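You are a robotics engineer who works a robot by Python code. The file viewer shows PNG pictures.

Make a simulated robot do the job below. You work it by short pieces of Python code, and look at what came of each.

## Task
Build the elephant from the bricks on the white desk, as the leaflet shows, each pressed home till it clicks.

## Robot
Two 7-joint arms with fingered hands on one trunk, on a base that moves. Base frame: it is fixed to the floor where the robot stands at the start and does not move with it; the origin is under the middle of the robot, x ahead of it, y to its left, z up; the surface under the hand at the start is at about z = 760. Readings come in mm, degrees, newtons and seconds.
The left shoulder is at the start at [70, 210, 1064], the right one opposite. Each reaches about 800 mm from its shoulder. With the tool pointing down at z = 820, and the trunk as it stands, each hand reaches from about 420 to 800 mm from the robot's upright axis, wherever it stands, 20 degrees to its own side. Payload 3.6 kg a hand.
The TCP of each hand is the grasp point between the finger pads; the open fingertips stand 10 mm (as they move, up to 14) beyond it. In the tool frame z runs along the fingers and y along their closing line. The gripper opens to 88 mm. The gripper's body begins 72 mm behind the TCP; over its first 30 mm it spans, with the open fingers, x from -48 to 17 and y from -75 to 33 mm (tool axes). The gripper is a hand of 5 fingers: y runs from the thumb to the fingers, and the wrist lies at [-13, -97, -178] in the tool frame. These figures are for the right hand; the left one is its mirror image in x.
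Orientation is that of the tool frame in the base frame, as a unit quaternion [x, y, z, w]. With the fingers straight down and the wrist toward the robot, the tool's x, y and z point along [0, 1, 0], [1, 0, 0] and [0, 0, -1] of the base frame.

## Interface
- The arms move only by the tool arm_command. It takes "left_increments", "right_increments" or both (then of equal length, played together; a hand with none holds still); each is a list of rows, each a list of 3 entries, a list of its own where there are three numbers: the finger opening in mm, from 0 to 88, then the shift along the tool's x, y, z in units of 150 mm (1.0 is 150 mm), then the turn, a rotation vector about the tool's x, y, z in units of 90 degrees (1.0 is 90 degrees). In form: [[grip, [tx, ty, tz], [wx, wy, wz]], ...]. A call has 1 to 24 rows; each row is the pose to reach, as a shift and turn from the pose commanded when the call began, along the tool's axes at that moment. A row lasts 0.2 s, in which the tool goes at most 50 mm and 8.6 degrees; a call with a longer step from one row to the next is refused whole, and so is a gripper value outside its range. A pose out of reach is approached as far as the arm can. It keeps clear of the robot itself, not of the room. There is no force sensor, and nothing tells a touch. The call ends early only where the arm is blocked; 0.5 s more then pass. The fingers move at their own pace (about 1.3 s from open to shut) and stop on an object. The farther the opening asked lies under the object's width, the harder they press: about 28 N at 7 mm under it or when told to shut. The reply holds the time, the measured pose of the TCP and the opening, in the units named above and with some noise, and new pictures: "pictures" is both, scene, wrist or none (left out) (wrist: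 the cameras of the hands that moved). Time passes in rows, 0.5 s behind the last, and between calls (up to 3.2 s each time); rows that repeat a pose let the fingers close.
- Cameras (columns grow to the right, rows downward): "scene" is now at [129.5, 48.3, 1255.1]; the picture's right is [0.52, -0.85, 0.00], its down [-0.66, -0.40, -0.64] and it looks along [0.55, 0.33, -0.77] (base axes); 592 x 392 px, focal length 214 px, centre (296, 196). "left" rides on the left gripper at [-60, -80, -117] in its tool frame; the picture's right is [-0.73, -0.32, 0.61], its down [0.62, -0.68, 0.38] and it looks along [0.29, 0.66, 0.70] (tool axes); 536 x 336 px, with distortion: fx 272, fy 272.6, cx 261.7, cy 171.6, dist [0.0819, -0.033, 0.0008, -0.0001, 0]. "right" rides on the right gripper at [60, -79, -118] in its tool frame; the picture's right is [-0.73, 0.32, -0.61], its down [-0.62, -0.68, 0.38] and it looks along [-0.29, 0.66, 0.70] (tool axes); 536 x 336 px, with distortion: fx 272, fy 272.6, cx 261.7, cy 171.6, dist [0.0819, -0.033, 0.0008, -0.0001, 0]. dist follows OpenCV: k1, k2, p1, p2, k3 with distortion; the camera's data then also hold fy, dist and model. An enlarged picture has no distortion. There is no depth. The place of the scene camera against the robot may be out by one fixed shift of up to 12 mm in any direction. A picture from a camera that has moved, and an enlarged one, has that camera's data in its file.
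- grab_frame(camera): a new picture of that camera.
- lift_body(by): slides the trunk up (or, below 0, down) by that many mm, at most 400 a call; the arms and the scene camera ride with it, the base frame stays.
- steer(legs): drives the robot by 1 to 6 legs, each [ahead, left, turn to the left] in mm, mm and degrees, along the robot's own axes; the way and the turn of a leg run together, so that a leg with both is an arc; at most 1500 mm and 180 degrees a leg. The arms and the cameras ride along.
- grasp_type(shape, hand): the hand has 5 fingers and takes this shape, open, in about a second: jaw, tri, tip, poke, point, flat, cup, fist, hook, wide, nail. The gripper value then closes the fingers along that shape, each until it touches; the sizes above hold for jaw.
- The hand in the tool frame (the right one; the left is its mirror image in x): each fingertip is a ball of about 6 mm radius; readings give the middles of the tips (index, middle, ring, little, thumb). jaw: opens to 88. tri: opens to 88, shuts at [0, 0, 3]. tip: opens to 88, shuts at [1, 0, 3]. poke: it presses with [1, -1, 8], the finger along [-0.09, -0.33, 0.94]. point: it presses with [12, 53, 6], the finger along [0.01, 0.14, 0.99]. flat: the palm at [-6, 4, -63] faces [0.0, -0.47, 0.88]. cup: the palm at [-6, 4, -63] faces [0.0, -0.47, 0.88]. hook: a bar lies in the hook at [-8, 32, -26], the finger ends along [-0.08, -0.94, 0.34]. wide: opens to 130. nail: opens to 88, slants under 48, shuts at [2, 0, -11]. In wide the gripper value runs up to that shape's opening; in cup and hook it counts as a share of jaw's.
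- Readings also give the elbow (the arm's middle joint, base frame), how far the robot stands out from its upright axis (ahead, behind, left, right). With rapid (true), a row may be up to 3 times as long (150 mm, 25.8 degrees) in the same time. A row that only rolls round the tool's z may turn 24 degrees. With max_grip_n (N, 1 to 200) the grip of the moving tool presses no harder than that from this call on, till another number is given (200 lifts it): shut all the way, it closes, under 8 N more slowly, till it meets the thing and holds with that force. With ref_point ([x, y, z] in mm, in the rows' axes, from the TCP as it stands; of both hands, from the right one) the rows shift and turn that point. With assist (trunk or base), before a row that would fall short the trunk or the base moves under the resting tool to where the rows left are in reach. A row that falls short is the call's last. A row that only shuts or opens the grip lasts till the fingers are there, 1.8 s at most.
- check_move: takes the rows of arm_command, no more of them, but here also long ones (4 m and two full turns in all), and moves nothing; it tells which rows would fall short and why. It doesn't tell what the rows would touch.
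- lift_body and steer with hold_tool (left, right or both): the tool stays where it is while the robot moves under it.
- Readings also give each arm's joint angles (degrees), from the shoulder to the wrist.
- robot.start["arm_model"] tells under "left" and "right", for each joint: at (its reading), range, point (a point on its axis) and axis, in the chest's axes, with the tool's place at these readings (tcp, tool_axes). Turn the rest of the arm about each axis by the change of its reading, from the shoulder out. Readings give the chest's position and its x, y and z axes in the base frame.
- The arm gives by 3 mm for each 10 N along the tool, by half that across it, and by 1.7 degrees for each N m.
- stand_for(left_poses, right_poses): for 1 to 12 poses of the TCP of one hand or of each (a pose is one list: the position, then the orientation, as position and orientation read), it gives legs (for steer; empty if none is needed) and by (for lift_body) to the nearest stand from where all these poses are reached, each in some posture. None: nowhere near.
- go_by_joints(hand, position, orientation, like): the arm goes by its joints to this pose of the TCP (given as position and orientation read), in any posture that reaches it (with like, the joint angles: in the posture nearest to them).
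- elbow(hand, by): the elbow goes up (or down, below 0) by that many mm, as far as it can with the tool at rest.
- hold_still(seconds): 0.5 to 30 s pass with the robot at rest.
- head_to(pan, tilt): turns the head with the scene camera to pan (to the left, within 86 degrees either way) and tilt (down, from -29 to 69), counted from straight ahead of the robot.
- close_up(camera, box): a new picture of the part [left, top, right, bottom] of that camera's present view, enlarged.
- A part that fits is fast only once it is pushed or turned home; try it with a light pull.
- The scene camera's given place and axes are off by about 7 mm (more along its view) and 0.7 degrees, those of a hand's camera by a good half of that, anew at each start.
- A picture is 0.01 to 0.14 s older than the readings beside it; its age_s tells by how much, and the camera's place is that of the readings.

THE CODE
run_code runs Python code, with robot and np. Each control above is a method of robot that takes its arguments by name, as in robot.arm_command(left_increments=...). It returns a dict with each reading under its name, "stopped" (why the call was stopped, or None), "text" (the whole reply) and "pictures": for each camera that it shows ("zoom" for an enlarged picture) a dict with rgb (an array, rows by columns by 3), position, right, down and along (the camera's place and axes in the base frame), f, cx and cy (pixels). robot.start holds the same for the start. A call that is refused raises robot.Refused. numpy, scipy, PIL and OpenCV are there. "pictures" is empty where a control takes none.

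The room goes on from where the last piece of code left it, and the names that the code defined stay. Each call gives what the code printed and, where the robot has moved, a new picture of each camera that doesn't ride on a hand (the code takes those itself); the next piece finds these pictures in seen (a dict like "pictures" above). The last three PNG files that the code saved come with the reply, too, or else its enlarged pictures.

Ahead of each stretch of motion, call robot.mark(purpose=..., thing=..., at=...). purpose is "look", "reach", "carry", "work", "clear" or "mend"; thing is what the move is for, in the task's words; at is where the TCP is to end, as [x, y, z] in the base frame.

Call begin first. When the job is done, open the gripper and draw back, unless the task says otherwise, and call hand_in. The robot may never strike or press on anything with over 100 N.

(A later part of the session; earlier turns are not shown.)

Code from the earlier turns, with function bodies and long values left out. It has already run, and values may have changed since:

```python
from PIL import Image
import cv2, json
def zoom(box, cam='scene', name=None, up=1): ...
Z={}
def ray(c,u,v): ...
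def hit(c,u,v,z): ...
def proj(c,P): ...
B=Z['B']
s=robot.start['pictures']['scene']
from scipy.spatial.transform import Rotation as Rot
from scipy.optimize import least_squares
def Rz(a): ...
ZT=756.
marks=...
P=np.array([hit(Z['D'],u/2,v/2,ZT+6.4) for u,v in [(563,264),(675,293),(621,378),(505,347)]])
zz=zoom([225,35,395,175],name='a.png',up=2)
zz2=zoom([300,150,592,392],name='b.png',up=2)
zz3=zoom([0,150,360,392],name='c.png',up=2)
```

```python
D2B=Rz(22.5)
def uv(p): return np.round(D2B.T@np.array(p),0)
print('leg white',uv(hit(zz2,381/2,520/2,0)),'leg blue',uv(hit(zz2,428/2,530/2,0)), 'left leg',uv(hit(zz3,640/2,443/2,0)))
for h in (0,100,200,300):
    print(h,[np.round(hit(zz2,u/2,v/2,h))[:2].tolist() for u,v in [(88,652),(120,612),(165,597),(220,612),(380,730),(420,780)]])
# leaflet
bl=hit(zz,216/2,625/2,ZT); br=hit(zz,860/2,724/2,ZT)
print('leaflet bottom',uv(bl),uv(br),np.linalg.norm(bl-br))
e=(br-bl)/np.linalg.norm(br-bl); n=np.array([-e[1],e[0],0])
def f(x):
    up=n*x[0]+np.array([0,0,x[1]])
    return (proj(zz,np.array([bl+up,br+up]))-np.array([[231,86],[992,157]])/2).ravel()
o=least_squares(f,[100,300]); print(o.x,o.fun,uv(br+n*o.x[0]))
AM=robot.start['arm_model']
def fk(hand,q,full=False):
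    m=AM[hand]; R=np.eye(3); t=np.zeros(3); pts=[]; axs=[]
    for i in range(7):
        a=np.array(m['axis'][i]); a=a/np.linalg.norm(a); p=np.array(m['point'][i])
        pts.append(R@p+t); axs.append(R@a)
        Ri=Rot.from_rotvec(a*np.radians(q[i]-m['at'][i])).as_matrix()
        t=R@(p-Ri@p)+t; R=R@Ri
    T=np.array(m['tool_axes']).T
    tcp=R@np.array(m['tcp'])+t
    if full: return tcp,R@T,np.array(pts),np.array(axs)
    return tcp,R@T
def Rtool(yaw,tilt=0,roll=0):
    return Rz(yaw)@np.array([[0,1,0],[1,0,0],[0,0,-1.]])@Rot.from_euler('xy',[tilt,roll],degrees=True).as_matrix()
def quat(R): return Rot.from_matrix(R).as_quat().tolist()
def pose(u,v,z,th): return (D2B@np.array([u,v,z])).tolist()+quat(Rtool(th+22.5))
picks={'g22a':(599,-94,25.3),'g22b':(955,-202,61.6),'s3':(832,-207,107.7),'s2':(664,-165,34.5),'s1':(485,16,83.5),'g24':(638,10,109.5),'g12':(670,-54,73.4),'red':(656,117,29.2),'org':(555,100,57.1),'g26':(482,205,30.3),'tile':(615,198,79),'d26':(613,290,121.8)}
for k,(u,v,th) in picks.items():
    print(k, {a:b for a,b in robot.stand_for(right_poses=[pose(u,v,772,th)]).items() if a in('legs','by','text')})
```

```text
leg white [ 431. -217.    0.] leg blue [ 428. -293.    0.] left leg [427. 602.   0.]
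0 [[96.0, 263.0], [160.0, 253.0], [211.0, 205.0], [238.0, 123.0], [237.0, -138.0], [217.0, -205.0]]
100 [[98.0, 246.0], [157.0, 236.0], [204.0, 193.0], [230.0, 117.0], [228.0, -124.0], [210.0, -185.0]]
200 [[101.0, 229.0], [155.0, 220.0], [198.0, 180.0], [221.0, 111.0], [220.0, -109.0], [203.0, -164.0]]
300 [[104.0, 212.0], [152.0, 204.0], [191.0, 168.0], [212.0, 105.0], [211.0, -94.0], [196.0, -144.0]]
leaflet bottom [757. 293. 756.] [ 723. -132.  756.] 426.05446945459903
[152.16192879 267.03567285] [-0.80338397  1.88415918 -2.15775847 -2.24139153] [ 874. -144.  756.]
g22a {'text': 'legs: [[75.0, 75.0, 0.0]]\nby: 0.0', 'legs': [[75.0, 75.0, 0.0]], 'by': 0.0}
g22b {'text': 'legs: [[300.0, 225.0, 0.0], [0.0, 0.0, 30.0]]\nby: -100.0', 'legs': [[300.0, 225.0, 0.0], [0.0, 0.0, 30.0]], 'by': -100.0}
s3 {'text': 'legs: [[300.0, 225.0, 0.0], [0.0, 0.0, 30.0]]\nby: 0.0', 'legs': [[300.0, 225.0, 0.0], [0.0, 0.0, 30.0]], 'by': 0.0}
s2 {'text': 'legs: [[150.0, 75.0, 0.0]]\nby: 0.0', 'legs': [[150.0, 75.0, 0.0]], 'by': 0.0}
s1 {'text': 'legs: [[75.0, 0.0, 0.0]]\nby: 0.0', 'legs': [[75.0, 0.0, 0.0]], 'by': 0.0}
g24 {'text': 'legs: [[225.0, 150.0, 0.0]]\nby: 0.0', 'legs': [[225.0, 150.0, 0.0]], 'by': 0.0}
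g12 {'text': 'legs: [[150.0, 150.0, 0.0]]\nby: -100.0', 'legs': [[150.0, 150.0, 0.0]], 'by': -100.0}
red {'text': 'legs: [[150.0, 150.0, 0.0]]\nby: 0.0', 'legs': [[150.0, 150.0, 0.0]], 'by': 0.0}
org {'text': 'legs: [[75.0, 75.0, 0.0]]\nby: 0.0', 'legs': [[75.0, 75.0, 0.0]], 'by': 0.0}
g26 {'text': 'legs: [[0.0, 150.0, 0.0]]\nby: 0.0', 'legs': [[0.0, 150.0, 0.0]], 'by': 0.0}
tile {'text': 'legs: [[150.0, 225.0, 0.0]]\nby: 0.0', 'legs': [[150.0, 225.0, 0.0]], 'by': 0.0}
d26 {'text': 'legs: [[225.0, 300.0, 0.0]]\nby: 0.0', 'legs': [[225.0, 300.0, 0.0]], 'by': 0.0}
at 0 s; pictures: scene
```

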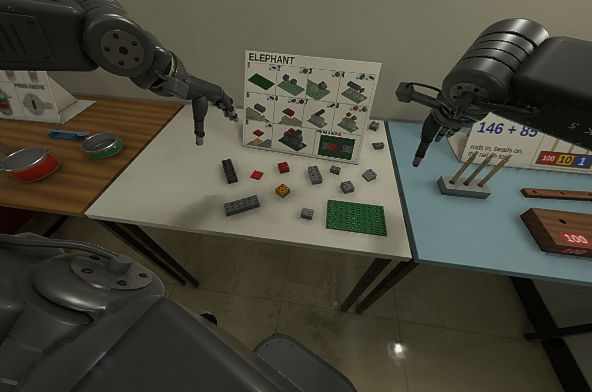

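```python
import time
def prep(hand):
    m=AM[hand]
    A=np.array(m['axis']);A/=np.linalg.norm(A,axis=1)[:,None]
    return A,np.array(m['point']),np.array(m['at']),np.array(m['range']),np.array(m['tcp']),np.array(m['tool_axes']).T
PR={h:prep(h) for h in('left','right')}
def fkb(hand,Q):
    A,Pn,at,rg,tcp,T=PR[hand]; N=len(Q)
    R=np.tile(np.eye(3),(N,1,1)); t=np.zeros((N,3)); pts=[];axs=[]
    for i in range(7):
        pts.append(R@Pn[i]+t); axs.append(R@A[i])
        a=np.radians(Q[:,i]-at[i]); K=np.array([[0,-A[i,2],A[i,1]],[A[i,2],0,-A[i,0]],[-A[i,1],A[i,0],0]])
        Ri=np.eye(3)+np.sin(a)[:,None,None]*K+(1-np.cos(a))[:,None,None]*(K@K)
        t=np.einsum('nij,nj->ni',R,Pn[i]-Ri@Pn[i])+t; R=R@Ri
    return R@tcp+t,R@T,np.stack(pts,1),np.stack(axs,1)
def ikb(hand,P,Rg,Q0,it=60,center=0.05):
    A,Pn,at,rg,tcp,T=PR[hand]; Q=Q0.copy(); mid=rg.mean(1); half=(rg[:,1]-rg[:,0])/2
    for k in range(it):
        p,R,pts,axs=fkb(hand,Q)
        ep=(P-p)/300; er=Rot.from_matrix(Rg@R.transpose(0,2,1)).as_rotvec()
        J=np.concatenate([np.cross(axs,p[:,None]-pts)/300,axs],2).transpose(0,2,1)
        e=np.concatenate([ep,er],1)
        Ji=J.transpose(0,2,1)@np.linalg.inv(J@J.transpose(0,2,1)+0.003*np.eye(6))
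        dq=np.einsum('nij,nj->ni',Ji,e)
        if k<it-12:
            g=-center*8*((Q-mid)/half)**5
            dq+=g-np.einsum('nij,nj->ni',Ji@J,g)
        dq=dq/np.maximum(1,np.abs(dq).max(1)/0.4)[:,None]
        Q=np.clip(Q+np.degrees(dq),rg[:,0],rg[:,1])
    p,R,pts,axs=fkb(hand,Q)
    err=np.linalg.norm(P-p,axis=1)+3*np.degrees(np.linalg.norm(Rot.from_matrix(Rg@R.transpose(0,2,1)).as_rotvec(),axis=1))
    marg=np.minimum(Q-rg[:,0],rg[:,1]-Q).min(1)
    return Q,err,marg,pts
def evalst(hand,stands,poses):
    # stands: (u,v,h,chestz) desk frame ; poses (u,v,z,th)
    P=[];Rg=[]
    for (u,v,h,cz) in stands:
        Rc=Rz(h)
        for (pu,pv,pz,th) in poses:
            P.append(Rc.T@(np.array([pu-u,pv-v,pz-cz]))); Rg.append(Rc.T@Rtool(th))
    P=np.array(P);Rg=np.array(Rg)
    seeds=[AM['right']['at'],[40,50,-50,90,-60,40,-40]] if hand=='right' else [AM['left']['at'],[40,50,-50,90,60,-40,40]]
    best=np.full(len(P),-99.);BQ=np.zeros((len(P),7));BE=np.zeros((len(P),3))
    for sd in seeds:
        Q,err,marg,pts=ikb(hand,P,Rg,np.tile(np.array(sd,float),(len(P),1)),it=45)
        sc=np.where(err<2,marg,-err.clip(0,98))
        b=sc>best; best[b]=sc[b]; BQ[b]=Q[b]; BE[b]=pts[b,3]
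    sh=(len(stands),len(poses))
    return best.reshape(sh),BQ.reshape(sh+(7,)),BE.reshape(sh+(3,))
names=list(picks)+['pl_tail','pl_head','pl_top','pl_d26']
poses=[(u,v,772,th) for u,v,th in picks.values()]+[(498,-70,778,0),(498,-182,778,0),(498,-100,880,0),(498,-134,835,90)]
stands=[(u,v,h,cz) for u in (0,50,100,150) for v in (-50,50,150) for h in (-20,0,20,40) for cz in (1065,1165)]
t0=time.time(); M,Qs,Es=evalst('right',stands,poses); print(time.time()-t0)
near=[i for i,n in enumerate(names) if n not in('g22b','s3','d26')]
o=np.argsort(-M[:,near].min(1))
print(names)
for i in o[:20]: print(stands[i],np.round(M[i]).astype(int).tolist())
```

```text
1.4868853092193604
['g22a', 'g22b', 's3', 's2', 's1', 'g24', 'g12', 'red', 'org', 'g26', 'tile', 'd26', 'pl_tail', 'pl_head', 'pl_top', 'pl_d26']
(150, 150, -20, 1065) [32, -98, -98, 9, 24, 10, 25, 28, 24, 17, 19, -98, 9, 14, 5, 17]
(50, 150, 0, 1065) [34, -98, -98, 21, 29, 5, 22, 37, 9, 20, 26, -40, 14, 20, 10, 14]
(100, -50, 0, 1065) [25, -98, -98, 32, 16, 18, 21, 18, 28, 4, 4, -98, 10, 4, 8, 20]
(0, -50, 20, 1065) [29, -98, -98, 11, 4, 12, 34, 35, 31, 22, 26, -98, 5, 7, 3, 26]
(150, 50, -20, 1065) [34, -98, -98, 2, 9, 13, 29, 11, 22, 3, 2, -98, 11, 9, 6, 26]
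(50, -50, 20, 1065) [24, -98, -95, 23, 8, 21, 22, 30, 37, 18, 9, -67, 2, 1, 1, 19]
(150, 150, -20, 1165) [39, -98, -98, 13, 27, 9, 26, 28, 23, 9, 17, -98, 0, 10, 9, 22]
(50, 150, 0, 1165) [44, -98, -98, 31, 34, -3, 23, 37, 47, 14, 32, -61, 3, 12, 14, 21]
(100, 50, 0, 1065) [28, -98, -98, 37, 7, 17, 31, 33, 36, 18, 11, -68, 4, 4, -4, 23]
(0, -50, 20, 1165) [19, -98, -98, 15, 18, -4, 40, 34, 37, 24, -15, -98, 7, 1, 4, 36]
(100, 50, 0, 1165) [31, -98, -98, 46, 20, 18, 35, 28, 35, 15, 21, -98, 0, -17, 4, 30]
(50, 50, 0, 1165) [35, -98, -98, -17, 25, -9, 29, 27, 41, 18, 9, -98, 5, 4, 9, 28]
(100, 150, 0, 1065) [31, -98, -98, -17, 22, 13, 27, 35, 23, 16, 14, 9, 4, 11, -3, 14]
(100, 150, 0, 1165) [41, -98, -98, 6, 31, 15, 31, 30, 40, 8, 25, -18, -20, 4, 4, 24]
(50, 50, 0, 1065) [36, -98, -98, -26, 13, 8, 27, 31, 24, 21, 19, -98, 9, 14, 9, 22]
(100, 150, -20, 1165) [41, -98, -98, 37, 30, -29, -7, 20, 13, 15, 5, -98, 6, 15, 19, 20]
(0, 50, 0, 1065) [31, -98, -98, 14, 22, -29, 16, 24, 4, 22, -13, -98, 14, 20, 13, 20]
(0, 150, 0, 1065) [35, -98, -98, 30, 30, -30, -3, 32, 3, 25, 26, -77, 19, 30, 15, 12]
(150, -50, 0, 1065) [19, -98, -66, 34, 23, 25, 11, 19, 29, 1, 3, -98, 8, -31, -9, 12]
(50, -50, 20, 1165) [12, -98, -98, 31, 21, 23, 35, 30, 32, 20, 21, -98, 2, -33, 0, 26]
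at 0 s; pictures: none, as the robot has not moved
```

```python
def ikb(hand,P,Rg,Q0,it=80,center=0.05):
    A,Pn,at,rg,tcp,T=PR[hand]; Q=Q0.copy()
    for k in range(it):
        p,R,pts,axs=fkb(hand,Q)
        ep=(P-p)/300; er=Rot.from_matrix(Rg@R.transpose(0,2,1)).as_rotvec()
        J=np.concatenate([np.cross(axs,p[:,None]-pts)/300,axs],2).transpose(0,2,1)
        e=np.concatenate([ep,er],1)
        Ji=J.transpose(0,2,1)@np.linalg.inv(J@J.transpose(0,2,1)+(0.01 if k<15 else 0.0005)*np.eye(6))
        dq=np.einsum('nij,nj->ni',Ji,e)
        if k<it-10 and center>0:
            g=np.exp(-(Q-rg[:,0])/12)-np.exp(-(rg[:,1]-Q)/12); g[:,3]*=np.where(g[:,3]>0,0.0,1)
            nv=np.linalg.svd(J)[2][:,-1]
            sgn=(nv*g).sum(1)
            dq+=nv*np.clip(sgn*1.5,-0.08,0.08)[:,None]
        dq=dq/np.maximum(1,np.abs(dq).max(1)/0.4)[:,None]
        Q=np.clip(Q+np.degrees(dq),rg[:,0],rg[:,1])
    p,R,pts,axs=fkb(hand,Q)
    err=np.linalg.norm(P-p,axis=1)+3*np.degrees(np.linalg.norm(Rot.from_matrix(Rg@R.transpose(0,2,1)).as_rotvec(),axis=1))
    marg=np.minimum(Q-rg[:,0],rg[:,1]-Q).min(1)
    return Q,err,marg,pts
def evalst(hand,stands,poses):
    P=[];Rg=[]
    for (u,v,h,cz) in stands:
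        Rc=Rz(h)
        for (pu,pv,pz,th) in poses:
            P.append(Rc.T@(np.array([pu-u,pv-v,pz-cz]))); Rg.append(Rc.T@Rtool(th))
    P=np.array(P);Rg=np.array(Rg)
    seeds=[AM['right']['at'],[60,50,-70,90,-90,50,-40],[30,110,-30,110,-100,40,-20]] if hand=='right' else [AM['left']['at'],[60,50,70,90,90,-50,40],[107,16,94,90,109,-70,104]]
    best=np.full(len(P),-99.);BQ=np.zeros((len(P),7));BE=np.zeros((len(P),3))
    for sd in seeds:
        Q,err,marg,pts=ikb(hand,P,Rg,np.tile(np.array(sd,float),(len(P),1)),it=70)
        sc=np.where(err<2,marg,-err.clip(0,98))
        b=sc>best; best[b]=sc[b]; BQ[b]=Q[b]; BE[b]=pts[b,3]
    sh=(len(stands),len(poses))
    return best.reshape(sh),BQ.reshape(sh+(7,)),BE.reshape(sh+(3,))
stands=[(u,v,h,cz) for u in (0,50,100,150) for v in (-50,50,150) for h in (-20,0,20,40) for cz in (1065,1165)]
t0=time.time(); M,Qs,Es=evalst('right',stands,poses); print(time.time()-t0)
o=np.argsort(-M[:,near].min(1))
print(names)
for i in o[:14]: print(stands[i],np.round(M[i]).astype(int).tolist(),np.round(Qs[i,-3]).tolist())
st2=[(u,v,h,cz) for u in (130,160,190) for v in (-40,0,50,100) for h in (10,20,30,45) for cz in (1000,1065,1200)]
M2,Q2,E2=evalst('right',st2,[poses[1],poses[2],poses[-4],poses[-3],(498,-134,778,90),(498,-70,778,90)])
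o=np.argsort(-M2[:,:2].min(1))
for i in o[:30]: print(st2[i],np.round(M2[i]).astype(int).tolist(),np.round(Q2[i,0]).tolist())
```

```text
5.857371807098389
['g22a', 'g22b', 's3', 's2', 's1', 'g24', 'g12', 'red', 'org', 'g26', 'tile', 'd26', 'pl_tail', 'pl_head', 'pl_top', 'pl_d26']
(100, -50, 0, 1065) [28, -98, -98, 29, 17, 22, 28, 17, 28, 3, 4, -98, 13, 5, 8, 24] [103.0, 42.0, -131.0, 139.0, -147.0, 73.0, -66.0]
(150, 50, -20, 1065) [34, -98, -98, 3, 8, 16, 33, 12, 23, 1, 2, -98, 12, 9, 6, 31] [91.0, 47.0, -117.0, 135.0, -148.0, 64.0, -93.0]
(100, 50, 0, 1065) [28, -98, -98, 7, 6, 22, 38, 34, 35, 17, 12, -98, 6, 4, -4, 25] [81.0, 73.0, -107.0, 140.0, -150.0, 67.0, -97.0]
(100, 50, 0, 1165) [17, -98, -98, 14, 18, 23, 41, 28, 29, 16, 21, -98, 2, -16, 4, 32] [30.0, 66.0, -69.0, 128.0, -164.0, 63.0, -105.0]
(150, -50, 0, 1165) [7, -98, -93, 25, 25, 31, 20, 16, 22, 1, 6, -98, 4, -25, 4, 18] [85.0, 35.0, -139.0, 134.0, -164.0, 78.0, -54.0]
(50, 50, 0, 1065) [38, -98, -98, -26, 11, 11, 33, 31, 24, 20, 19, -98, 14, 14, 10, 28] [86.0, 67.0, -109.0, 130.0, -145.0, 62.0, -100.0]
(150, -50, 0, 1065) [22, -98, -67, 34, 23, 30, 9, 19, 29, 0, 6, -98, 8, -36, -9, 12] [106.0, 37.0, -138.0, 144.0, -151.0, 78.0, -55.0]
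(150, 50, -20, 1165) [21, -98, -98, 1, 19, 11, 29, 10, 22, 3, -45, -98, 6, 0, 10, 36] [62.0, 47.0, -103.0, 124.0, -164.0, 62.0, -102.0]
(150, 50, 0, 1165) [11, -98, -98, 26, 17, 30, 34, 20, 19, 13, 15, -98, -12, -58, -49, 21] [3.0, 66.0, -47.0, 136.0, -164.0, 66.0, -109.0]
(50, 50, 0, 1165) [26, -98, -98, -51, 21, -60, 34, 26, 27, 19, 9, -98, 7, 4, 14, 34] [52.0, 63.0, -88.0, 119.0, -160.0, 58.0, -102.0]
(0, -50, 40, 1065) [24, -98, -98, 33, 20, 24, 13, 31, 34, 18, -69, -38, -16, 0, -44, 9] [55.0, 109.0, -91.0, 144.0, -155.0, 62.0, -78.0]
(150, 150, 0, 1165) [21, -98, -98, -69, 23, 26, 41, 17, 21, 5, 16, 15, -68, 9, -49, 29] [-36.0, 54.0, 6.0, 129.0, -155.0, 53.0, -144.0]
(50, 150, 40, 1165) [15, -98, -98, 39, 15, 25, 11, 17, 5, -54, -70, 32, -14, 2, 0, 11] [93.0, 145.0, -135.0, 120.0, -154.0, 26.0, -126.0]
(100, -50, 20, 1165) [4, -98, -74, 25, 24, 35, -64, 24, 17, 17, -44, -79, -3, -72, -28, 16] [71.0, 68.0, -126.0, 139.0, -164.0, 78.0, -63.0]
(190, -40, 45, 1200) [-18, 17, -98, -98, -98, 2] [48.0, 53.0, -139.0, 2.0, -144.0, -63.0, -97.0]
(190, 0, 45, 1200) [-36, 12, -98, -98, -54, -98] [49.0, 58.0, -142.0, 9.0, -139.0, -64.0, -104.0]
(190, 50, 30, 1200) [-73, -12, -98, -98, 17, -20] [69.0, 51.0, -145.0, 25.0, -155.0, -56.0, -106.0]
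(130, -40, 10, 1000) [-98, -49, -18, -98, 8, 3] [84.0, 14.0, -69.0, 2.0, -76.0, 73.0, -172.0]
(130, -40, 20, 1065) [-98, -67, -47, -98, 6, -11] [77.0, 28.0, -63.0, 11.0, -79.0, 70.0, -172.0]
(130, -40, 20, 1200) [-98, -61, -25, -98, 23, 23] [58.0, 33.0, -58.0, 30.0, -82.0, 59.0, -164.0]
(130, -40, 10, 1200) [-98, -98, 1, -80, 29, 23] [65.0, 11.0, -63.0, 2.0, -79.0, 59.0, -172.0]
(130, -40, 10, 1065) [-98, -55, 3, -70, 12, 7] [78.0, 14.0, -66.0, 3.0, -78.0, 68.0, -172.0]
(130, -40, 30, 1200) [-98, -39, -66, -98, 19, 19] [59.0, 38.0, -48.0, 13.0, -83.0, 62.0, -172.0]
(130, -40, 45, 1000) [-98, -38, -98, -98, -78, -98] [83.0, 59.0, -55.0, 2.0, -85.0, 78.0, -172.0]
(130, -40, 45, 1065) [-98, 0, -98, -98, -23, -64] [64.0, 62.0, -42.0, 13.0, -81.0, 70.0, -172.0]
(130, -40, 45, 1200) [-98, -22, -98, -98, 6, -86] [44.0, 57.0, -30.0, 30.0, -85.0, 67.0, -169.0]
(130, 0, 10, 1000) [-98, -56, -72, -98, 9, 9] [84.0, 19.0, -69.0, 4.0, -75.0, 75.0, -172.0]
(130, 0, 10, 1065) [-98, -64, -22, -91, 13, 12] [78.0, 18.0, -66.0, 4.0, -78.0, 70.0, -172.0]
(130, -40, 30, 1000) [-98, -44, -98, -98, -38, -40] [87.0, 34.0, -66.0, 2.0, -78.0, 77.0, -172.0]
(130, -40, 20, 1000) [-98, -98, -98, -98, 2, 3] [87.0, 22.0, -66.0, 2.0, -77.0, 75.0, -172.0]
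(130, 0, 20, 1065) [-98, -39, -80, -98, 7, 6] [78.0, 29.0, -61.0, 8.0, -80.0, 73.0, -172.0]
(130, 0, 20, 1200) [-98, -66, -37, -98, 24, 23] [57.0, 36.0, -56.0, 28.0, -81.0, 59.0, -165.0]
(130, 0, 30, 1000) [-98, -98, -98, -98, -13, -47] [88.0, 35.0, -68.0, 2.0, -77.0, 80.0, -172.0]
(130, 0, 30, 1065) [-98, -38, -97, -98, 3, 0] [71.0, 49.0, -57.0, 25.0, -79.0, 71.0, -172.0]
(130, 0, 30, 1200) [-98, -47, -81, -98, 21, 19] [55.0, 44.0, -47.0, 29.0, -82.0, 66.0, -166.0]
(130, 0, 45, 1000) [-98, -71, -98, -98, -29, -98] [69.0, 71.0, -50.0, 25.0, -79.0, 79.0, -172.0]
(130, 0, 45, 1065) [-98, -38, -98, -98, 2, -44] [62.0, 69.0, -55.0, 25.0, -70.0, 74.0, -172.0]
(130, 0, 45, 1200) [-98, -35, -98, -98, 6, 0] [46.0, 57.0, -30.0, 25.0, -84.0, 68.0, -172.0]
(130, 50, 10, 1000) [-98, -66, -98, -98, 11, 9] [80.0, 32.0, -68.0, 25.0, -75.0, 75.0, -167.0]
(130, 50, 10, 1065) [-98, -68, -58, -80, 15, 12] [78.0, 21.0, -66.0, 2.0, -76.0, 73.0, -172.0]
(130, 50, 10, 1200) [-98, -98, -55, -56, 31, 29] [62.0, 27.0, -59.0, 25.0, -80.0, 64.0, -165.0]
(130, 50, 20, 1000) [-98, -71, -98, -98, 6, 2] [82.0, 39.0, -66.0, 14.0, -76.0, 77.0, -172.0]
(130, 50, 20, 1065) [-98, -48, -93, -98, 10, 6] [73.0, 42.0, -61.0, 26.0, -77.0, 73.0, -168.0]
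(130, 50, 20, 1200) [-98, -76, -96, -98, 27, 24] [65.0, 30.0, -54.0, 2.0, -80.0, 66.0, -172.0]
at 0 s; pictures: none, as the robot has not moved
```

```python
def evalst(hand,stands,poses,seeds):
    P=[];Rg=[]
    for (u,v,h,cz) in stands:
        Rc=Rz(h)
        for (pu,pv,pz,th) in poses:
            P.append(Rc.T@(np.array([pu-u,pv-v,pz-cz]))); Rg.append(Rc.T@Rtool(th))
    P=np.array(P);Rg=np.array(Rg)
    best=np.full(len(P),-99.);BQ=np.zeros((len(P),7));BE=np.zeros((len(P),3))
    for sd in seeds:
        Q,err,marg,pts=ikb(hand,P,Rg,np.tile(np.array(sd,float),(len(P),1)),it=70)
        rg=PR[hand][3]; mm=np.minimum(Q-rg[:,0],rg[:,1]-Q); marg=mm.min(1)
        sc=np.where(err<2,marg,-err.clip(0,98))
        b=sc>best; best[b]=sc[b]; BQ[b]=Q[b]; BE[b]=pts[b,3]
    sh=(len(stands),len(poses))
    return best.reshape(sh),BQ.reshape(sh+(7,)),BE.reshape(sh+(3,))
sdR=[[107,16,-94,90,71,-75,76],[60,50,-70,90,80,-50,20],[30,90,-30,100,70,-40,0]]
stands=[(u,v,h,cz) for u in (0,50,100,150) for v in (-50,50,150) for h in (-20,0,20,40) for cz in (1065,1165)]
t0=time.time(); M,Qs,Es=evalst('right',stands,poses,sdR); print(time.time()-t0)
o=np.argsort(-M[:,near].min(1))
print(names)
for i in o[:16]: print(stands[i],np.round(M[i]).astype(int).tolist(),np.round(Qs[i,-3]).astype(int).tolist(),np.round(Es[i,-3]))
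st2=[(u,v,h,cz) for u in (130,160,190) for v in (-40,0,50) for h in (10,20,30,45) for cz in (1000,1065,1150)]
M2,Q2,E2=evalst('right',st2,[poses[1],poses[2],poses[-4],poses[-3],(498,-134,778,90),(498,-70,778,90)],sdR)
o=np.argsort(-M2[:,:2].min(1))
for i in o[:20]: print(st2[i],np.round(M2[i]).astype(int).tolist(),np.round(Q2[i,0]).astype(int).tolist(),np.round(Q2[i,1]).astype(int).tolist())
```

```text
5.55312442779541
['g22a', 'g22b', 's3', 's2', 's1', 'g24', 'g12', 'red', 'org', 'g26', 'tile', 'd26', 'pl_tail', 'pl_head', 'pl_top', 'pl_d26']
(0, 50, 20, 1165) [46, -98, -98, 54, 40, 12, 33, 41, 46, 22, 41, -88, 14, 23, 10, 34] [21, 85, -63, 121, 16, -50, 90] [ 100. -515.  -46.]
(150, 150, -20, 1165) [43, -98, -98, 46, 38, 11, 29, 27, 41, 16, 17, -98, 18, 25, 9, 27] [50, 61, -86, 119, 25, -48, 58] [ 202. -467. -109.]
(50, 50, 0, 1065) [35, -98, -98, 42, 35, 8, 29, 31, 39, 21, 19, -98, 13, 14, 10, 26] [86, 67, -110, 130, 35, -62, 80] [ 210. -484.  -19.]
(0, 150, 40, 1165) [43, -98, -98, 52, 30, 15, 28, 49, 34, 19, 51, 20, 17, 28, 8, 26] [50, 116, -119, 114, -26, -25, 138] [ -27. -499.   60.]
(0, -50, 20, 1065) [31, -98, -98, 41, 35, 13, 34, 33, 38, 22, 27, -98, 8, 10, 8, 30] [89, 75, -114, 134, 33, -71, 94] [ 171. -502.  -14.]
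(0, 150, 20, 1065) [40, -98, -98, 41, 30, 7, 23, 37, 35, 20, 38, -5, 11, 20, 8, 20] [49, 108, -81, 124, 41, -35, 69] [  18. -512.   49.]
(0, 150, 20, 1165) [51, -98, -98, 47, 40, 7, 25, 44, 46, 22, 42, -35, 22, 31, 12, 27] [37, 96, -85, 113, 14, -30, 94] [  67. -520.    4.]
(50, 150, 0, 1065) [40, -98, -98, 40, 33, 5, 23, 37, 41, 23, 36, -40, 14, 20, 10, 17] [48, 83, -67, 124, 44, -52, 56] [ 123. -513.  -36.]
(150, 150, -20, 1065) [36, -98, -98, 41, 27, 11, 27, 29, 36, 17, 20, -98, 9, 14, 5, 21] [79, 67, -102, 130, 40, -53, 60] [ 212. -482.  -33.]
(100, 150, 0, 1165) [41, -98, -98, 50, 33, 17, 33, 38, 40, 16, 40, -24, 16, 22, 4, 28] [21, 81, -61, 122, 19, -43, 71] [ 108. -510.  -65.]
(100, 50, 0, 1165) [37, -98, -98, 49, 34, 20, 38, 33, 39, 15, 22, -98, 7, 16, 4, 32] [48, 67, -90, 128, 13, -61, 84] [ 175. -484.  -97.]
(150, -50, 0, 1165) [25, -98, -96, 41, 33, 29, 44, 18, 30, 4, 6, -98, 6, 5, 4, 20] [-23, -1, -15, 134, -13, -76, 10] [ -24. -199. -294.]
(0, 150, 40, 1065) [31, -98, -98, 38, 22, 10, 26, 38, 23, 6, 41, 18, 5, 15, 3, 18] [40, 132, -101, 125, -6, -16, 122] [ -56. -457.  139.]
(100, -50, 0, 1065) [28, -98, -98, 39, 32, 19, 37, 17, 30, 3, 4, -98, 12, 5, 8, 24] [102, 42, -130, 139, 33, -73, 113] [ 309. -400.   34.]
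(50, 150, 20, 1165) [40, -98, -98, 55, 30, 18, 33, 40, 35, 15, 46, 17, 14, 23, 3, 33] [33, 101, -88, 121, -2, -32, 108] [  52. -518.   25.]
(50, -50, 20, 1165) [32, -98, -98, 49, 35, 24, 44, 34, 39, 18, 28, -98, 3, 10, 3, 26] [57, 71, -103, 131, 11, -71, 105] [ 171. -492.  -75.]
(190, -40, 45, 1150) [25, 13, -83, -67, 1, -23] [30, 68, -39, 34, 122, -56, -76] [5, 82, -36, 60, 140, -68, -111]
(190, -40, 45, 1065) [26, 11, -98, -98, -98, -98] [38, 82, -54, 51, 130, -55, -67] [50, 94, -77, 70, 143, -70, -105]
(190, 0, 45, 1150) [15, 9, -98, -50, 5, -5] [38, 64, -40, 17, 122, -65, -88] [-3, 82, -29, 54, 141, -72, -117]
(190, -40, 30, 1065) [22, 8, -98, -98, -98, -98] [72, 57, -81, 36, 124, -59, -66] [84, 70, -106, 62, 137, -73, -100]
(190, 0, 45, 1065) [21, 7, -98, -98, -77, -98] [30, 81, -43, 43, 130, -60, -73] [55, 95, -85, 65, 145, -74, -111]
(190, -40, 45, 1000) [22, 7, -98, -98, -98, -98] [73, 88, -83, 56, 127, -59, -60] [30, 101, -54, 74, 145, -74, -101]
(160, -40, 45, 1065) [17, 5, -98, -98, -80, -98] [57, 71, -65, 29, 127, -64, -74] [65, 88, -89, 58, 140, -76, -106]
(190, 0, 30, 1065) [17, 5, -98, -98, -81, -98] [71, 56, -79, 27, 126, -64, -74] [85, 72, -108, 58, 139, -76, -105]
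(190, -40, 30, 1000) [20, 4, -98, -98, -98, -98] [85, 61, -93, 43, 125, -61, -60] [101, 72, -116, 67, 137, -77, -94]
(190, 0, 45, 1000) [18, 3, -98, -98, -90, -98] [71, 88, -82, 49, 131, -63, -67] [33, 102, -60, 69, 147, -78, -107]
(160, -40, 45, 1000) [16, 3, -98, -98, -98, -98] [78, 78, -86, 38, 129, -65, -67] [-5, 98, -19, 63, 146, -78, -104]
(190, -40, 20, 1000) [9, 3, -98, -98, -98, -97] [84, 33, -81, 11, 118, -71, -71] [96, 54, -114, 56, 141, -78, -96]
(190, 50, 45, 1065) [11, 1, -98, -98, 1, -98] [39, 78, -49, 26, 131, -70, -83] [58, 95, -91, 56, 148, -80, -119]
(190, 0, 30, 1000) [16, 0, -98, -98, -98, -98] [84, 62, -92, 37, 128, -65, -66] [103, 75, -119, 63, 138, -81, -99]
(160, -40, 30, 1000) [-8, 0, -98, -98, -98, -98] [82, 48, -83, 18, 122, -70, -70] [98, 65, -116, 53, 142, -81, -100]
(160, 0, 45, 1065) [-8, 1, -98, -98, -30, -98] [62, 64, -55, 7, 116, -74, -86] [62, 88, -88, 52, 143, -80, -112]
(160, 0, 45, 1000) [9, -9, -98, -98, -62, -98] [77, 76, -85, 25, 131, -72, -75] [1, 98, -28, 57, 149, -81, -110]
(190, 0, 20, 1000) [-11, -4, -98, -98, -96, -98] [84, 32, -83, 2, 123, -75, -78] [97, 56, -117, 52, 143, -81, -102]
(190, 50, 30, 1065) [-12, -2, -98, -98, -22, -94] [69, 58, -71, 22, 122, -70, -79] [85, 73, -111, 50, 142, -81, -113]
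(190, -40, 20, 1065) [-13, 6, -92, -98, -59, -46] [77, 30, -77, 6, 119, -67, -77] [84, 52, -107, 51, 139, -75, -101]
at 0 s; pictures: none, as the robot has not moved
```

```python
st=robot.start
def rows_to(p0,R0,targets,grip):
    rows=[]
    for (p,R),g in zip(targets,grip if hasattr(grip,'__len__') else [grip]*len(targets)):
        t=R0.T@(np.array(p)-p0)/150; w=np.degrees(Rot.from_matrix(R0.T@R).as_rotvec())/90
        rows.append([float(g),t.tolist(),w.tolist()])
    return rows
p0=np.array(st['right_position']); R0=Rot.from_quat(st['right_orientation']).as_matrix()
for nm,(u,v,z,th) in {'g22a':(599,-94,772,25.3),'plate':(498,-70,778,0),'plate2':(498,-134,778,0)}.items():
    r=robot.check_move(right_increments=rows_to(p0,R0,[(D2B@np.array([u,v,z]),Rtool(th+22.5))],60))
    print(nm,r['text'])
    print(robot.stand_for(right_poses=[pose(u,v,z,th)])['text'])
M3,Q3,E3=evalst('right',[(0,0,-22.5,1065),(0,0,-22.5,1140)],poses,sdR); print(names); print(np.round(M3)); print(np.round(Q3[0,[0,-4,-3]]))
print(robot.stand_for(right_poses=[pose(*p) for p in poses if p[0]<700][:12])['text'])
import inspect
print([a for a in dir(robot) if not a.startswith('_')])
```

```text
g22a every row is in reach
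right fingertips at the last pose, as now bent (base frame): [[618.0, 180.0, 772.0], [629.0, 172.0, 771.0], [640.0, 162.0, 774.0], [648.0, 152.0, 790.0], [555.0, 104.0, 772.0]]
legs: [[75.0, 75.0, 0.0]]
by: 0.0
plate every row is in reach
right fingertips at the last pose, as now bent (base frame): [[530.0, 148.0, 777.0], [536.0, 135.0, 776.0], [541.0, 122.0, 779.0], [544.0, 109.0, 795.0], [440.0, 105.0, 778.0]]
legs: []
by: 0.0
plate2 every row is in reach
right fingertips at the last pose, as now bent (base frame): [[554.0, 89.0, 777.0], [560.0, 76.0, 776.0], [566.0, 63.0, 779.0], [569.0, 50.0, 795.0], [465.0, 46.0, 778.0]]
legs: []
by: 0.0
['g22a', 'g22b', 's3', 's2', 's1', 'g24', 'g12', 'red', 'org', 'g26', 'tile', 'd26', 'pl_tail', 'pl_head', 'pl_top', 'pl_d26']
[[ 21. -98. -98. -37.  17. -98. -98. -98. -81. -98. -98. -98.  23.  28.
   26.  19.]
 [ 17. -98. -98. -75.  14. -98. -98. -98. -98. -98. -98. -98.  22.  28.
   25.  22.]]
[[  79.   -2.  -96.   57.   73.  -44.   18.]
 [  93.    1. -114.   93.   52.  -58.   88.]
 [  92.   19. -112.   99.   49.  -53.   76.]]
legs: [[225.0, 375.0, 0.0]]
by: 100.0
['Refused', 'start']
at 0 s; pictures: scene
```

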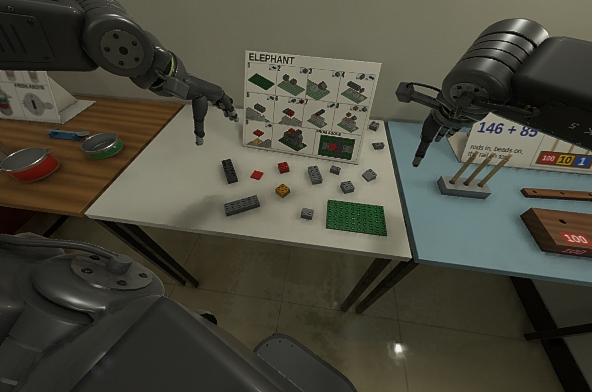

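```python
r=robot.grab_frame(camera='right'); print(r['text']); c=r['pictures']['right']; print({k:v for k,v in c.items() if k!='rgb'})
Image.fromarray(c['rgb']).resize((1072,672),Image.LANCZOS).save('a.png')
r=robot.grab_frame(camera='left'); c=r['pictures']['left']
Image.fromarray(c['rgb']).resize((1072,672),Image.LANCZOS).save('b.png')
r=robot.close_up(camera='right',box=[134,84,402,252]); print(r.keys()); c=r['pictures']['zoom']; print({k:v for k,v in c.items() if k!='rgb'},c['rgb'].shape)
for i in range(4):
    c=robot.grab_frame(camera='right')['pictures']['right']; print(c['position'],c['along'])
```

```text
taken
{'position': array([ 488.1,   76.4, 1103.6]), 'right': array([ 0.3235, -0.7256,  0.6073]), 'down': array([-0.6826, -0.6235, -0.3813]), 'along': array([ 0.6553, -0.2911, -0.6969]), 'f': 272.0, 'cx': 261.7, 'cy': 171.6, 'fy': 272.6, 'dist': array([ 0.0819, -0.033 ,  0.0008, -0.0001,  0.    ]), 'model': 'radial', 'age_s': 0.047}
dict_keys(['stopped', 'text', '1.99 times; it has an f, cx and cy of its own', 'pictures'])
{'position': array([ 488.1,   76.4, 1103.6]), 'right': array([ 0.3235, -0.7256,  0.6073]), 'down': array([-0.6826, -0.6235, -0.3813]), 'along': array([ 0.6553, -0.2911, -0.6969]), 'f': 542.5, 'cx': 255.9, 'cy': 172.9, 'age_s': 0.047} (332, 536, 3)
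[ 488.1   76.4 1103.6] [ 0.6553 -0.2911 -0.6969]
[ 488.1   76.4 1103.6] [ 0.6553 -0.2911 -0.6969]
[ 488.1   76.4 1103.6] [ 0.6553 -0.2911 -0.6969]
[ 488.1   76.4 1103.6] [ 0.6553 -0.2911 -0.6969]
at 0 s; pictures: a.png, b.png
```

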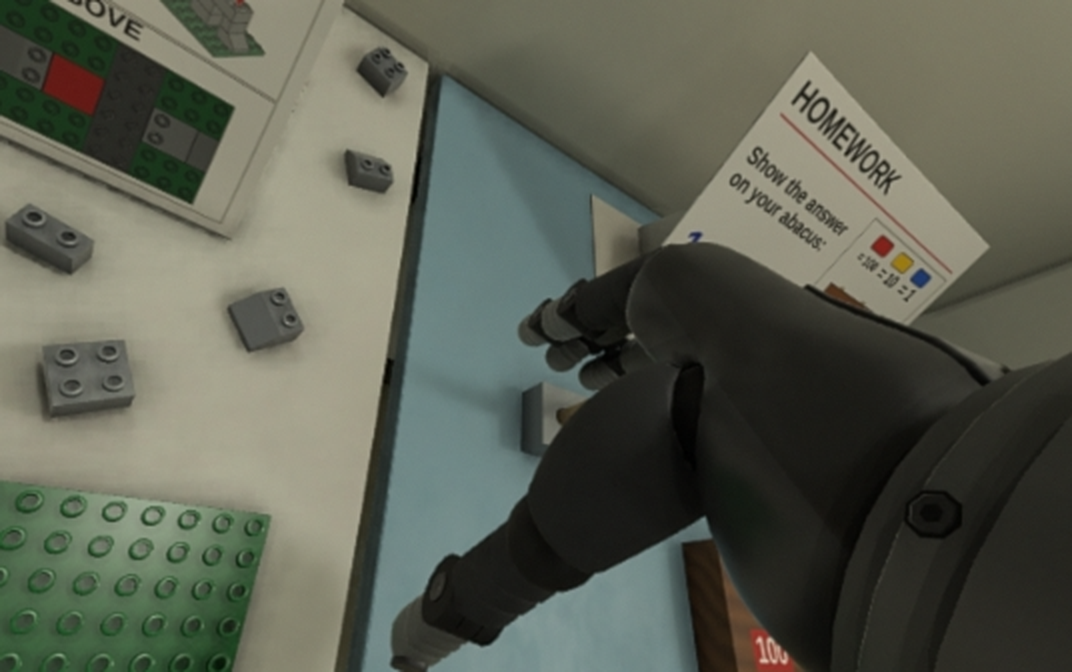

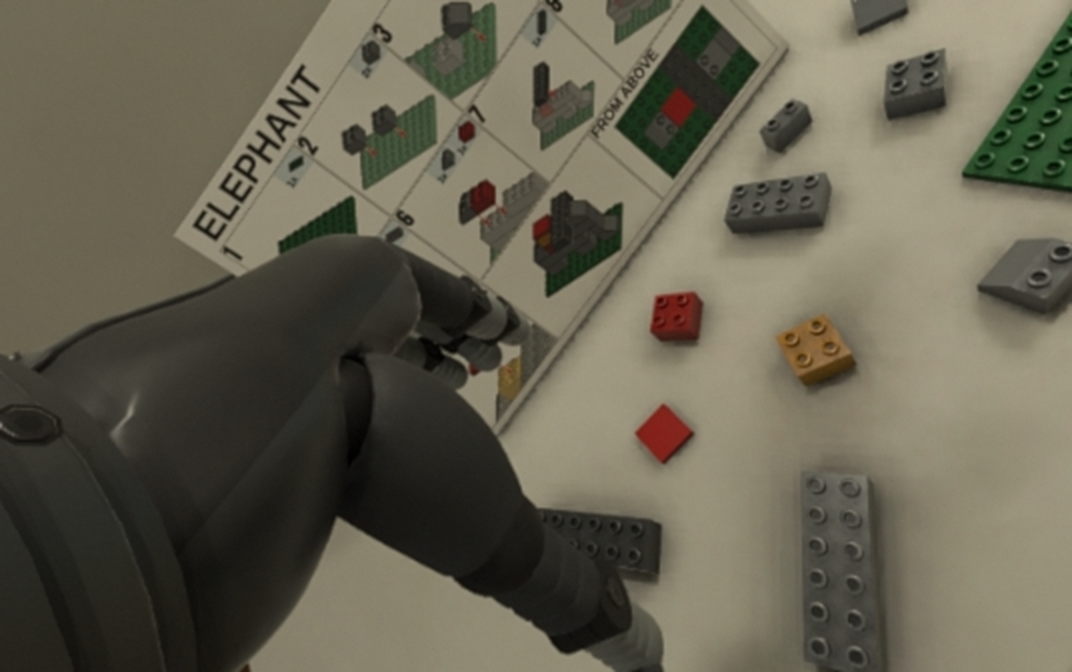

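```python
from scipy.ndimage import map_coordinates, gaussian_filter
from scipy.spatial import ConvexHull
DIM=dict(p=16.,gap=0.1,H=19.2,hs=4.5,ro=4.7,ri=3.0,hp=6.4,lip=4.0)
class Part:
    # local frame: origin bottom centre; x = across (closing line), y = along
    def __init__(s,nx,ny,kind='brick'):
        s.nx,s.ny,s.kind=nx,ny,kind; s.build()
    def build(s):
        D=DIM; a=s.nx*D['p']/2-D['gap']; b=s.ny*D['p']/2-D['gap']
        H=s.H={'brick':D['H'],'slope':D['H'],'plate':D['hp'],'tile':D.get('ht',6.4)}[s.kind]
        if s.kind=='slope':  # slope faces local -y, studs at y=+8
            prof=[(-b,0),(b,0),(b,H),(D.get('sy',0.),H),(-b,D['lip'])]
        else: prof=[(-b,0),(b,0),(b,H),(-b,H)]
        n=len(prof); V=[(-a,y,z) for y,z in prof]+[(a,y,z) for y,z in prof]
        s.V=np.array(V,float)
        s.E=[(i,(i+1)%n) for i in range(n)]+[(n+i,n+(i+1)%n) for i in range(n)]+[(i,n+i) for i in range(n)]
        eq=ConvexHull(s.V).equations; s.planes=np.unique(np.round(eq,6),axis=0)
        st=[((i-(s.nx-1)/2)*D['p'],(j-(s.ny-1)/2)*D['p']) for i in range(s.nx) for j in range(s.ny)]
        if s.kind=='slope': st=[q for q in st if q[1]>0]
        if s.kind=='tile': st=[]
        s.studs=np.array(st).reshape(-1,2)
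    def samples(s,step=1.5,nc=20):
        P=[];T=[];K=[]
        for i,j in s.E:
            A,B=s.V[i],s.V[j]; L=np.linalg.norm(B-A); m=max(2,int((L-2)/step))
            k=1 if (A[2]==0 and B[2]==0) else 0
            for t in np.linspace(1/L,1-1/L,m): P.append(A+t*(B-A));T.append((B-A)/L);K.append(k)
        an=np.arange(nc)*2*np.pi/nc
        for x,y in s.studs:
            for r,z,k in((DIM['ri'],s.H+DIM['hs'],2),(DIM['ro'],s.H+DIM['hs'],3),(DIM['ro'],s.H+0.02,4)):
                for t in an: P.append((x+r*np.cos(t),y+r*np.sin(t),z));T.append((-np.sin(t),np.cos(t),0));K.append(k)
        return np.array(P),np.array(T),np.array(K)
    def blocks(s,O,P,grow=0.):
        # segment O->P (local) blocked by body or studs?
        d=P-O; L=np.linalg.norm(d,axis=1); tmax=1-0.25/L
        n=s.planes[:,:3]; c=s.planes[:,3]+0.03-grow
        num=-(n@O+c); den=d@n.T
        with np.errstate(divide='ignore',invalid='ignore'):
            t=num[None]/den
        t0=np.where(den<0,t,-np.inf).max(1); t1=np.where(den>0,t,np.inf).min(1)
        bl=(t0<t1)&(t0<tmax)&(t1>0)
        if len(s.studs):
            ta=(s.H+DIM['hs']-0.05+grow-O[2])/d[:,2]; tb=(s.H-O[2])/d[:,2]
            lo=np.minimum(ta,tb); hi=np.minimum(np.maximum(ta,tb),tmax)
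            ok=lo<hi
            A=O[:2]+lo[:,None]*d[:,:2]; Bv=(hi-lo)[:,None]*d[:,:2]
            w=s.studs[None]-A[:,None]; tt=np.clip((w*Bv[:,None]).sum(2)/((Bv**2).sum(1)[:,None]+1e-9),0,1)
            dist=np.linalg.norm(w-tt[...,None]*Bv[:,None],axis=2).min(1)
            bl|=ok&(dist<DIM['ro']-0.05+grow)
        return bl
def T4(R,p): M=np.eye(4);M[:3,:3]=R;M[:3,3]=p;return M
def Tp(x,y,z,yaw): return T4(Rz(yaw),[x,y,z])
def inv(M): return T4(M[:3,:3].T,-M[:3,:3].T@M[:3,3])
def app(M,P): return np.asarray(P)@M[:3,:3].T+M[:3,3]
def dT(x): return T4(Rot.from_rotvec(np.radians(x[3:6])).as_matrix(),x[:3])
def vec(M): return np.r_[M[:3,3],np.degrees(Rot.from_matrix(M[:3,:3]).as_rotvec())]
def camT(c):
    R=np.c_[c['right'],c['down'],c['along']]; U,_,Vt=np.linalg.svd(R); return T4(U@Vt,c['position'])
def pj(c,Pc): return np.c_[c['cx']+c['f']*Pc[:,0]/Pc[:,2],c['cy']+c['f']*Pc[:,1]/Pc[:,2]]
PIXOFF=0.5
def edges(c,part,Tco,occ=(),rng=6,kinds=(0,1,2),mask=None,sig=1.0,thr=2.0,step=1.5):
    # returns local points, image normals, measured image points, weights
    if 'g' not in c or c.get('gs')!=sig: c['g']=gaussian_filter(np.sqrt(c['rgb'].astype(float)*128),(sig,sig,0)); c['gs']=sig
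    P,T,K=part.samples(step); m=np.isin(K,kinds); P,T,K=P[m],T[m],K[m]
    Pc=app(Tco,P); q=pj(c,Pc); h,w=c['rgb'].shape[:2]
    m=(Pc[:,2]>10)&(q[:,0]>rng+2)&(q[:,0]<w-rng-3)&(q[:,1]>rng+2)&(q[:,1]<h-rng-3)
    P,T,K,Pc,q=P[m],T[m],K[m],Pc[m],q[m]
    if len(P)==0: return None
    vis=~part.blocks(inv(Tco)[:3,3],P)
    for o in occ:
        if callable(o): vis&=~o(Pc)
        else:
            op,To=o; Ti=inv(To); vis&=~op.blocks(Ti[:3,3],app(Ti,Pc),grow=0.)
    if mask is not None: vis&=mask(q)
    P,T,K,q=P[vis],T[vis],K[vis],q[vis]
    if len(P)==0: return None
    t2=pj(c,app(Tco,P+0.01*T))-q; t2/=np.linalg.norm(t2,axis=1)[:,None]+1e-12; n=np.c_[-t2[:,1],t2[:,0]]
    ss=np.arange(-rng-1,rng+1.01,0.25); prof=0
    for o in (-1,0,1):
        X=q[:,None]+n[:,None]*ss[None,:,None]+o*t2[:,None]-PIXOFF
        prof=prof+np.stack([map_coordinates(c['g'][...,ch],[X[...,1],X[...,0]],order=1,mode='nearest') for ch in range(3)],-1)/3
    g=np.linalg.norm(prof[:,4:]-prof[:,:-4],axis=2); s2=ss[2:-2]
    pk=np.zeros_like(g,bool); pk[:,1:-1]=(g[:,1:-1]>=g[:,:-2])&(g[:,1:-1]>g[:,2:])
    sc=g*pk*np.exp(-0.5*(s2/(rng*0.8))**2)[None]; i=sc.argmax(1); ar=np.arange(len(i)); i=i.clip(1,g.shape[1]-2)
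    a,b,cc=g[ar,i-1],g[ar,i],g[ar,i+1]; off=s2[i]+0.25*np.clip(0.5*(a-cc)/(a-2*b+cc-1e-9),-1,1)
    ok=(b>thr)&(sc.max(1)>0)
    return dict(P=P[ok],n=n[ok],m=(q+n*off[:,None])[ok],w=np.minimum(1,b[ok]/8),K=K[ok],c=c)
def eres(e,Tco): return ((pj(e['c'],app(Tco,e['P']))-e['m'])*e['n']).sum(1)*e['w']
def draw(c,items,name=None,up=2,es=(),kinds=(0,1,2,3)):
    im=np.array(Image.fromarray((255*(c['rgb']/255.)**0.75).astype(np.uint8)).resize((c['rgb'].shape[1]*up,c['rgb'].shape[0]*up),Image.BICUBIC))
    for k,(part,Tco) in enumerate(items):
        P,T,K=part.samples(1.0,24); P=P[np.isin(K,kinds)]; vis=~part.blocks(inv(Tco)[:3,3],P); Pc=app(Tco,P)
        for j,(op,To) in enumerate(items):
            if j!=k: Ti=inv(To); vis&=~op.blocks(Ti[:3,3],app(Ti,Pc))
        vis&=Pc[:,2]>10
        for x,y in pj(c,Pc[vis])*up-0.5:
            if abs(x)<5000 and abs(y)<5000: cv2.circle(im,(int(round(x*16)),int(round(y*16))),14,[(255,255,0),(0,255,255),(255,0,255)][min(k,1) if k<len(items)-1 or k==0 else 2],-1,cv2.LINE_AA,4)
    if name: Image.fromarray(im).save(name)
    return im
PT={'plate':Part(6,10,'plate'),'g22a':Part(2,2),'g22b':Part(2,2),'red':Part(2,2),'org':Part(2,2),'g12':Part(2,1),'g24':Part(2,4),'g26':Part(2,6),'d26':Part(2,6),'s1':Part(2,2,'slope'),'s2':Part(2,2,'slope'),'s3':Part(2,2,'slope'),'tile':Part(2,2,'tile')}
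W={}
for k,(u,v,th) in picks.items():
    p=D2B@np.array([u,v,ZT]); W[k]=Tp(*p,th+22.5)
W['s2']=W['s2']@Tp(0,0,0,180)
W['plate']=Tp(505,81.5,ZT,22.3)
for k,(im,pts) in marks.items():
    c0=np.mean([hit(Z[im],u/2,v/2,ZT+23.7) for u,v in pts],0); c0[2]=ZT
    W[k][:3,3]=c0-W[k][:3,:3]@np.r_[PT[k].studs.mean(0),0]
def fit(views,part,T0,dof=(0,1,5),rngs=(8,5,3,2),kinds=(0,1,2),occ=(),prior=None,sig=1.0,step=1.5,ret=False):
    # views: list of (pic, T_frame_from_cam); T0 pose in that frame
    T=T0.copy(); dof=list(dof)
    for rg in rngs:
        es=[]
        for c,Tc in views:
            Ti=inv(Tc); oc=[(lambda Pc,o=o,Tc=Tc:o(Tc[:3,3],app(Tc,Pc))) if callable(o) else (o[0],Ti@o[1]) for o in occ]
            e=edges(c,part,Ti@T,oc,rg,kinds,sig=sig,step=step)
            if e is not None and len(e['P']): es.append((e,Ti))
        def f(x):
            y=np.zeros(6); y[dof]=x; Tn=T@dT(y)
            r=[eres(e,Ti@Tn) for e,Ti in es]
            if prior is not None: r.append(np.repeat((vec(inv(T0)@Tn)/prior)/5,25))
            return np.concatenate(r)
        o=least_squares(f,np.zeros(len(dof)),loss='cauchy',f_scale=max(0.5,rg/5))
        y=np.zeros(6); y[dof]=o.x; T=T@dT(y)
    r=o.fun
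    info=(len(r),round(float(np.median(np.abs(r))),2),round(float((np.abs(r)<1).mean()),2))
    return (T,info,es) if ret else (T,info)
def yaw(T): return np.degrees(np.arctan2(T[1,0],T[0,0]))
def show(T): return np.round(T[:3,3],2).tolist(),round(yaw(T),2),'tilt',np.round(np.degrees(T[:2,2]),2).tolist()
T,info=fit([(Z['B'],camT(Z['B']))],PT['plate'],W['plate'],dof=range(6),kinds=(0,))
print(show(T),info)
draw(Z['B'],[(PT['plate'],inv(camT(Z['B']))@T)],'a.png')
Tc=camT(Z['A'])
for k in ('g24','g12','g22a','s2'):
    T,info=fit([(Z['A'],Tc)],PT[k],W[k],dof=(0,1,2,5),kinds=(0,)); print(k,show(T),info); W[k]=T
draw(Z['A'],[(PT[k],inv(Tc)@W[k]) for k in ('g24','g12','g22a','s2')],'b.png')
zr=zoom([0,150,90,206],'right','c.png',2)
```

```text
([502.04, 81.34, 757.41], np.float64(22.59), 'tilt', [-0.05, -0.37]) (316, 0.17, 1.0)
g24 ([583.02, 252.19, 758.16], np.float64(133.15), 'tilt', [0.0, 0.0]) (126, 0.21, 0.97)
g12 ([642.11, 206.86, 753.8], np.float64(95.92), 'tilt', [0.0, 0.0]) (81, 0.13, 0.98)
g22a ([593.07, 143.3, 752.52], np.float64(48.22), 'tilt', [0.0, 0.0]) (105, 0.22, 0.98)
s2 ([659.92, 101.49, 767.79], np.float64(-122.1), 'tilt', [0.0, 0.0]) (79, 0.24, 0.91)
at 0 s; pictures: a.png, b.png, c.png
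```

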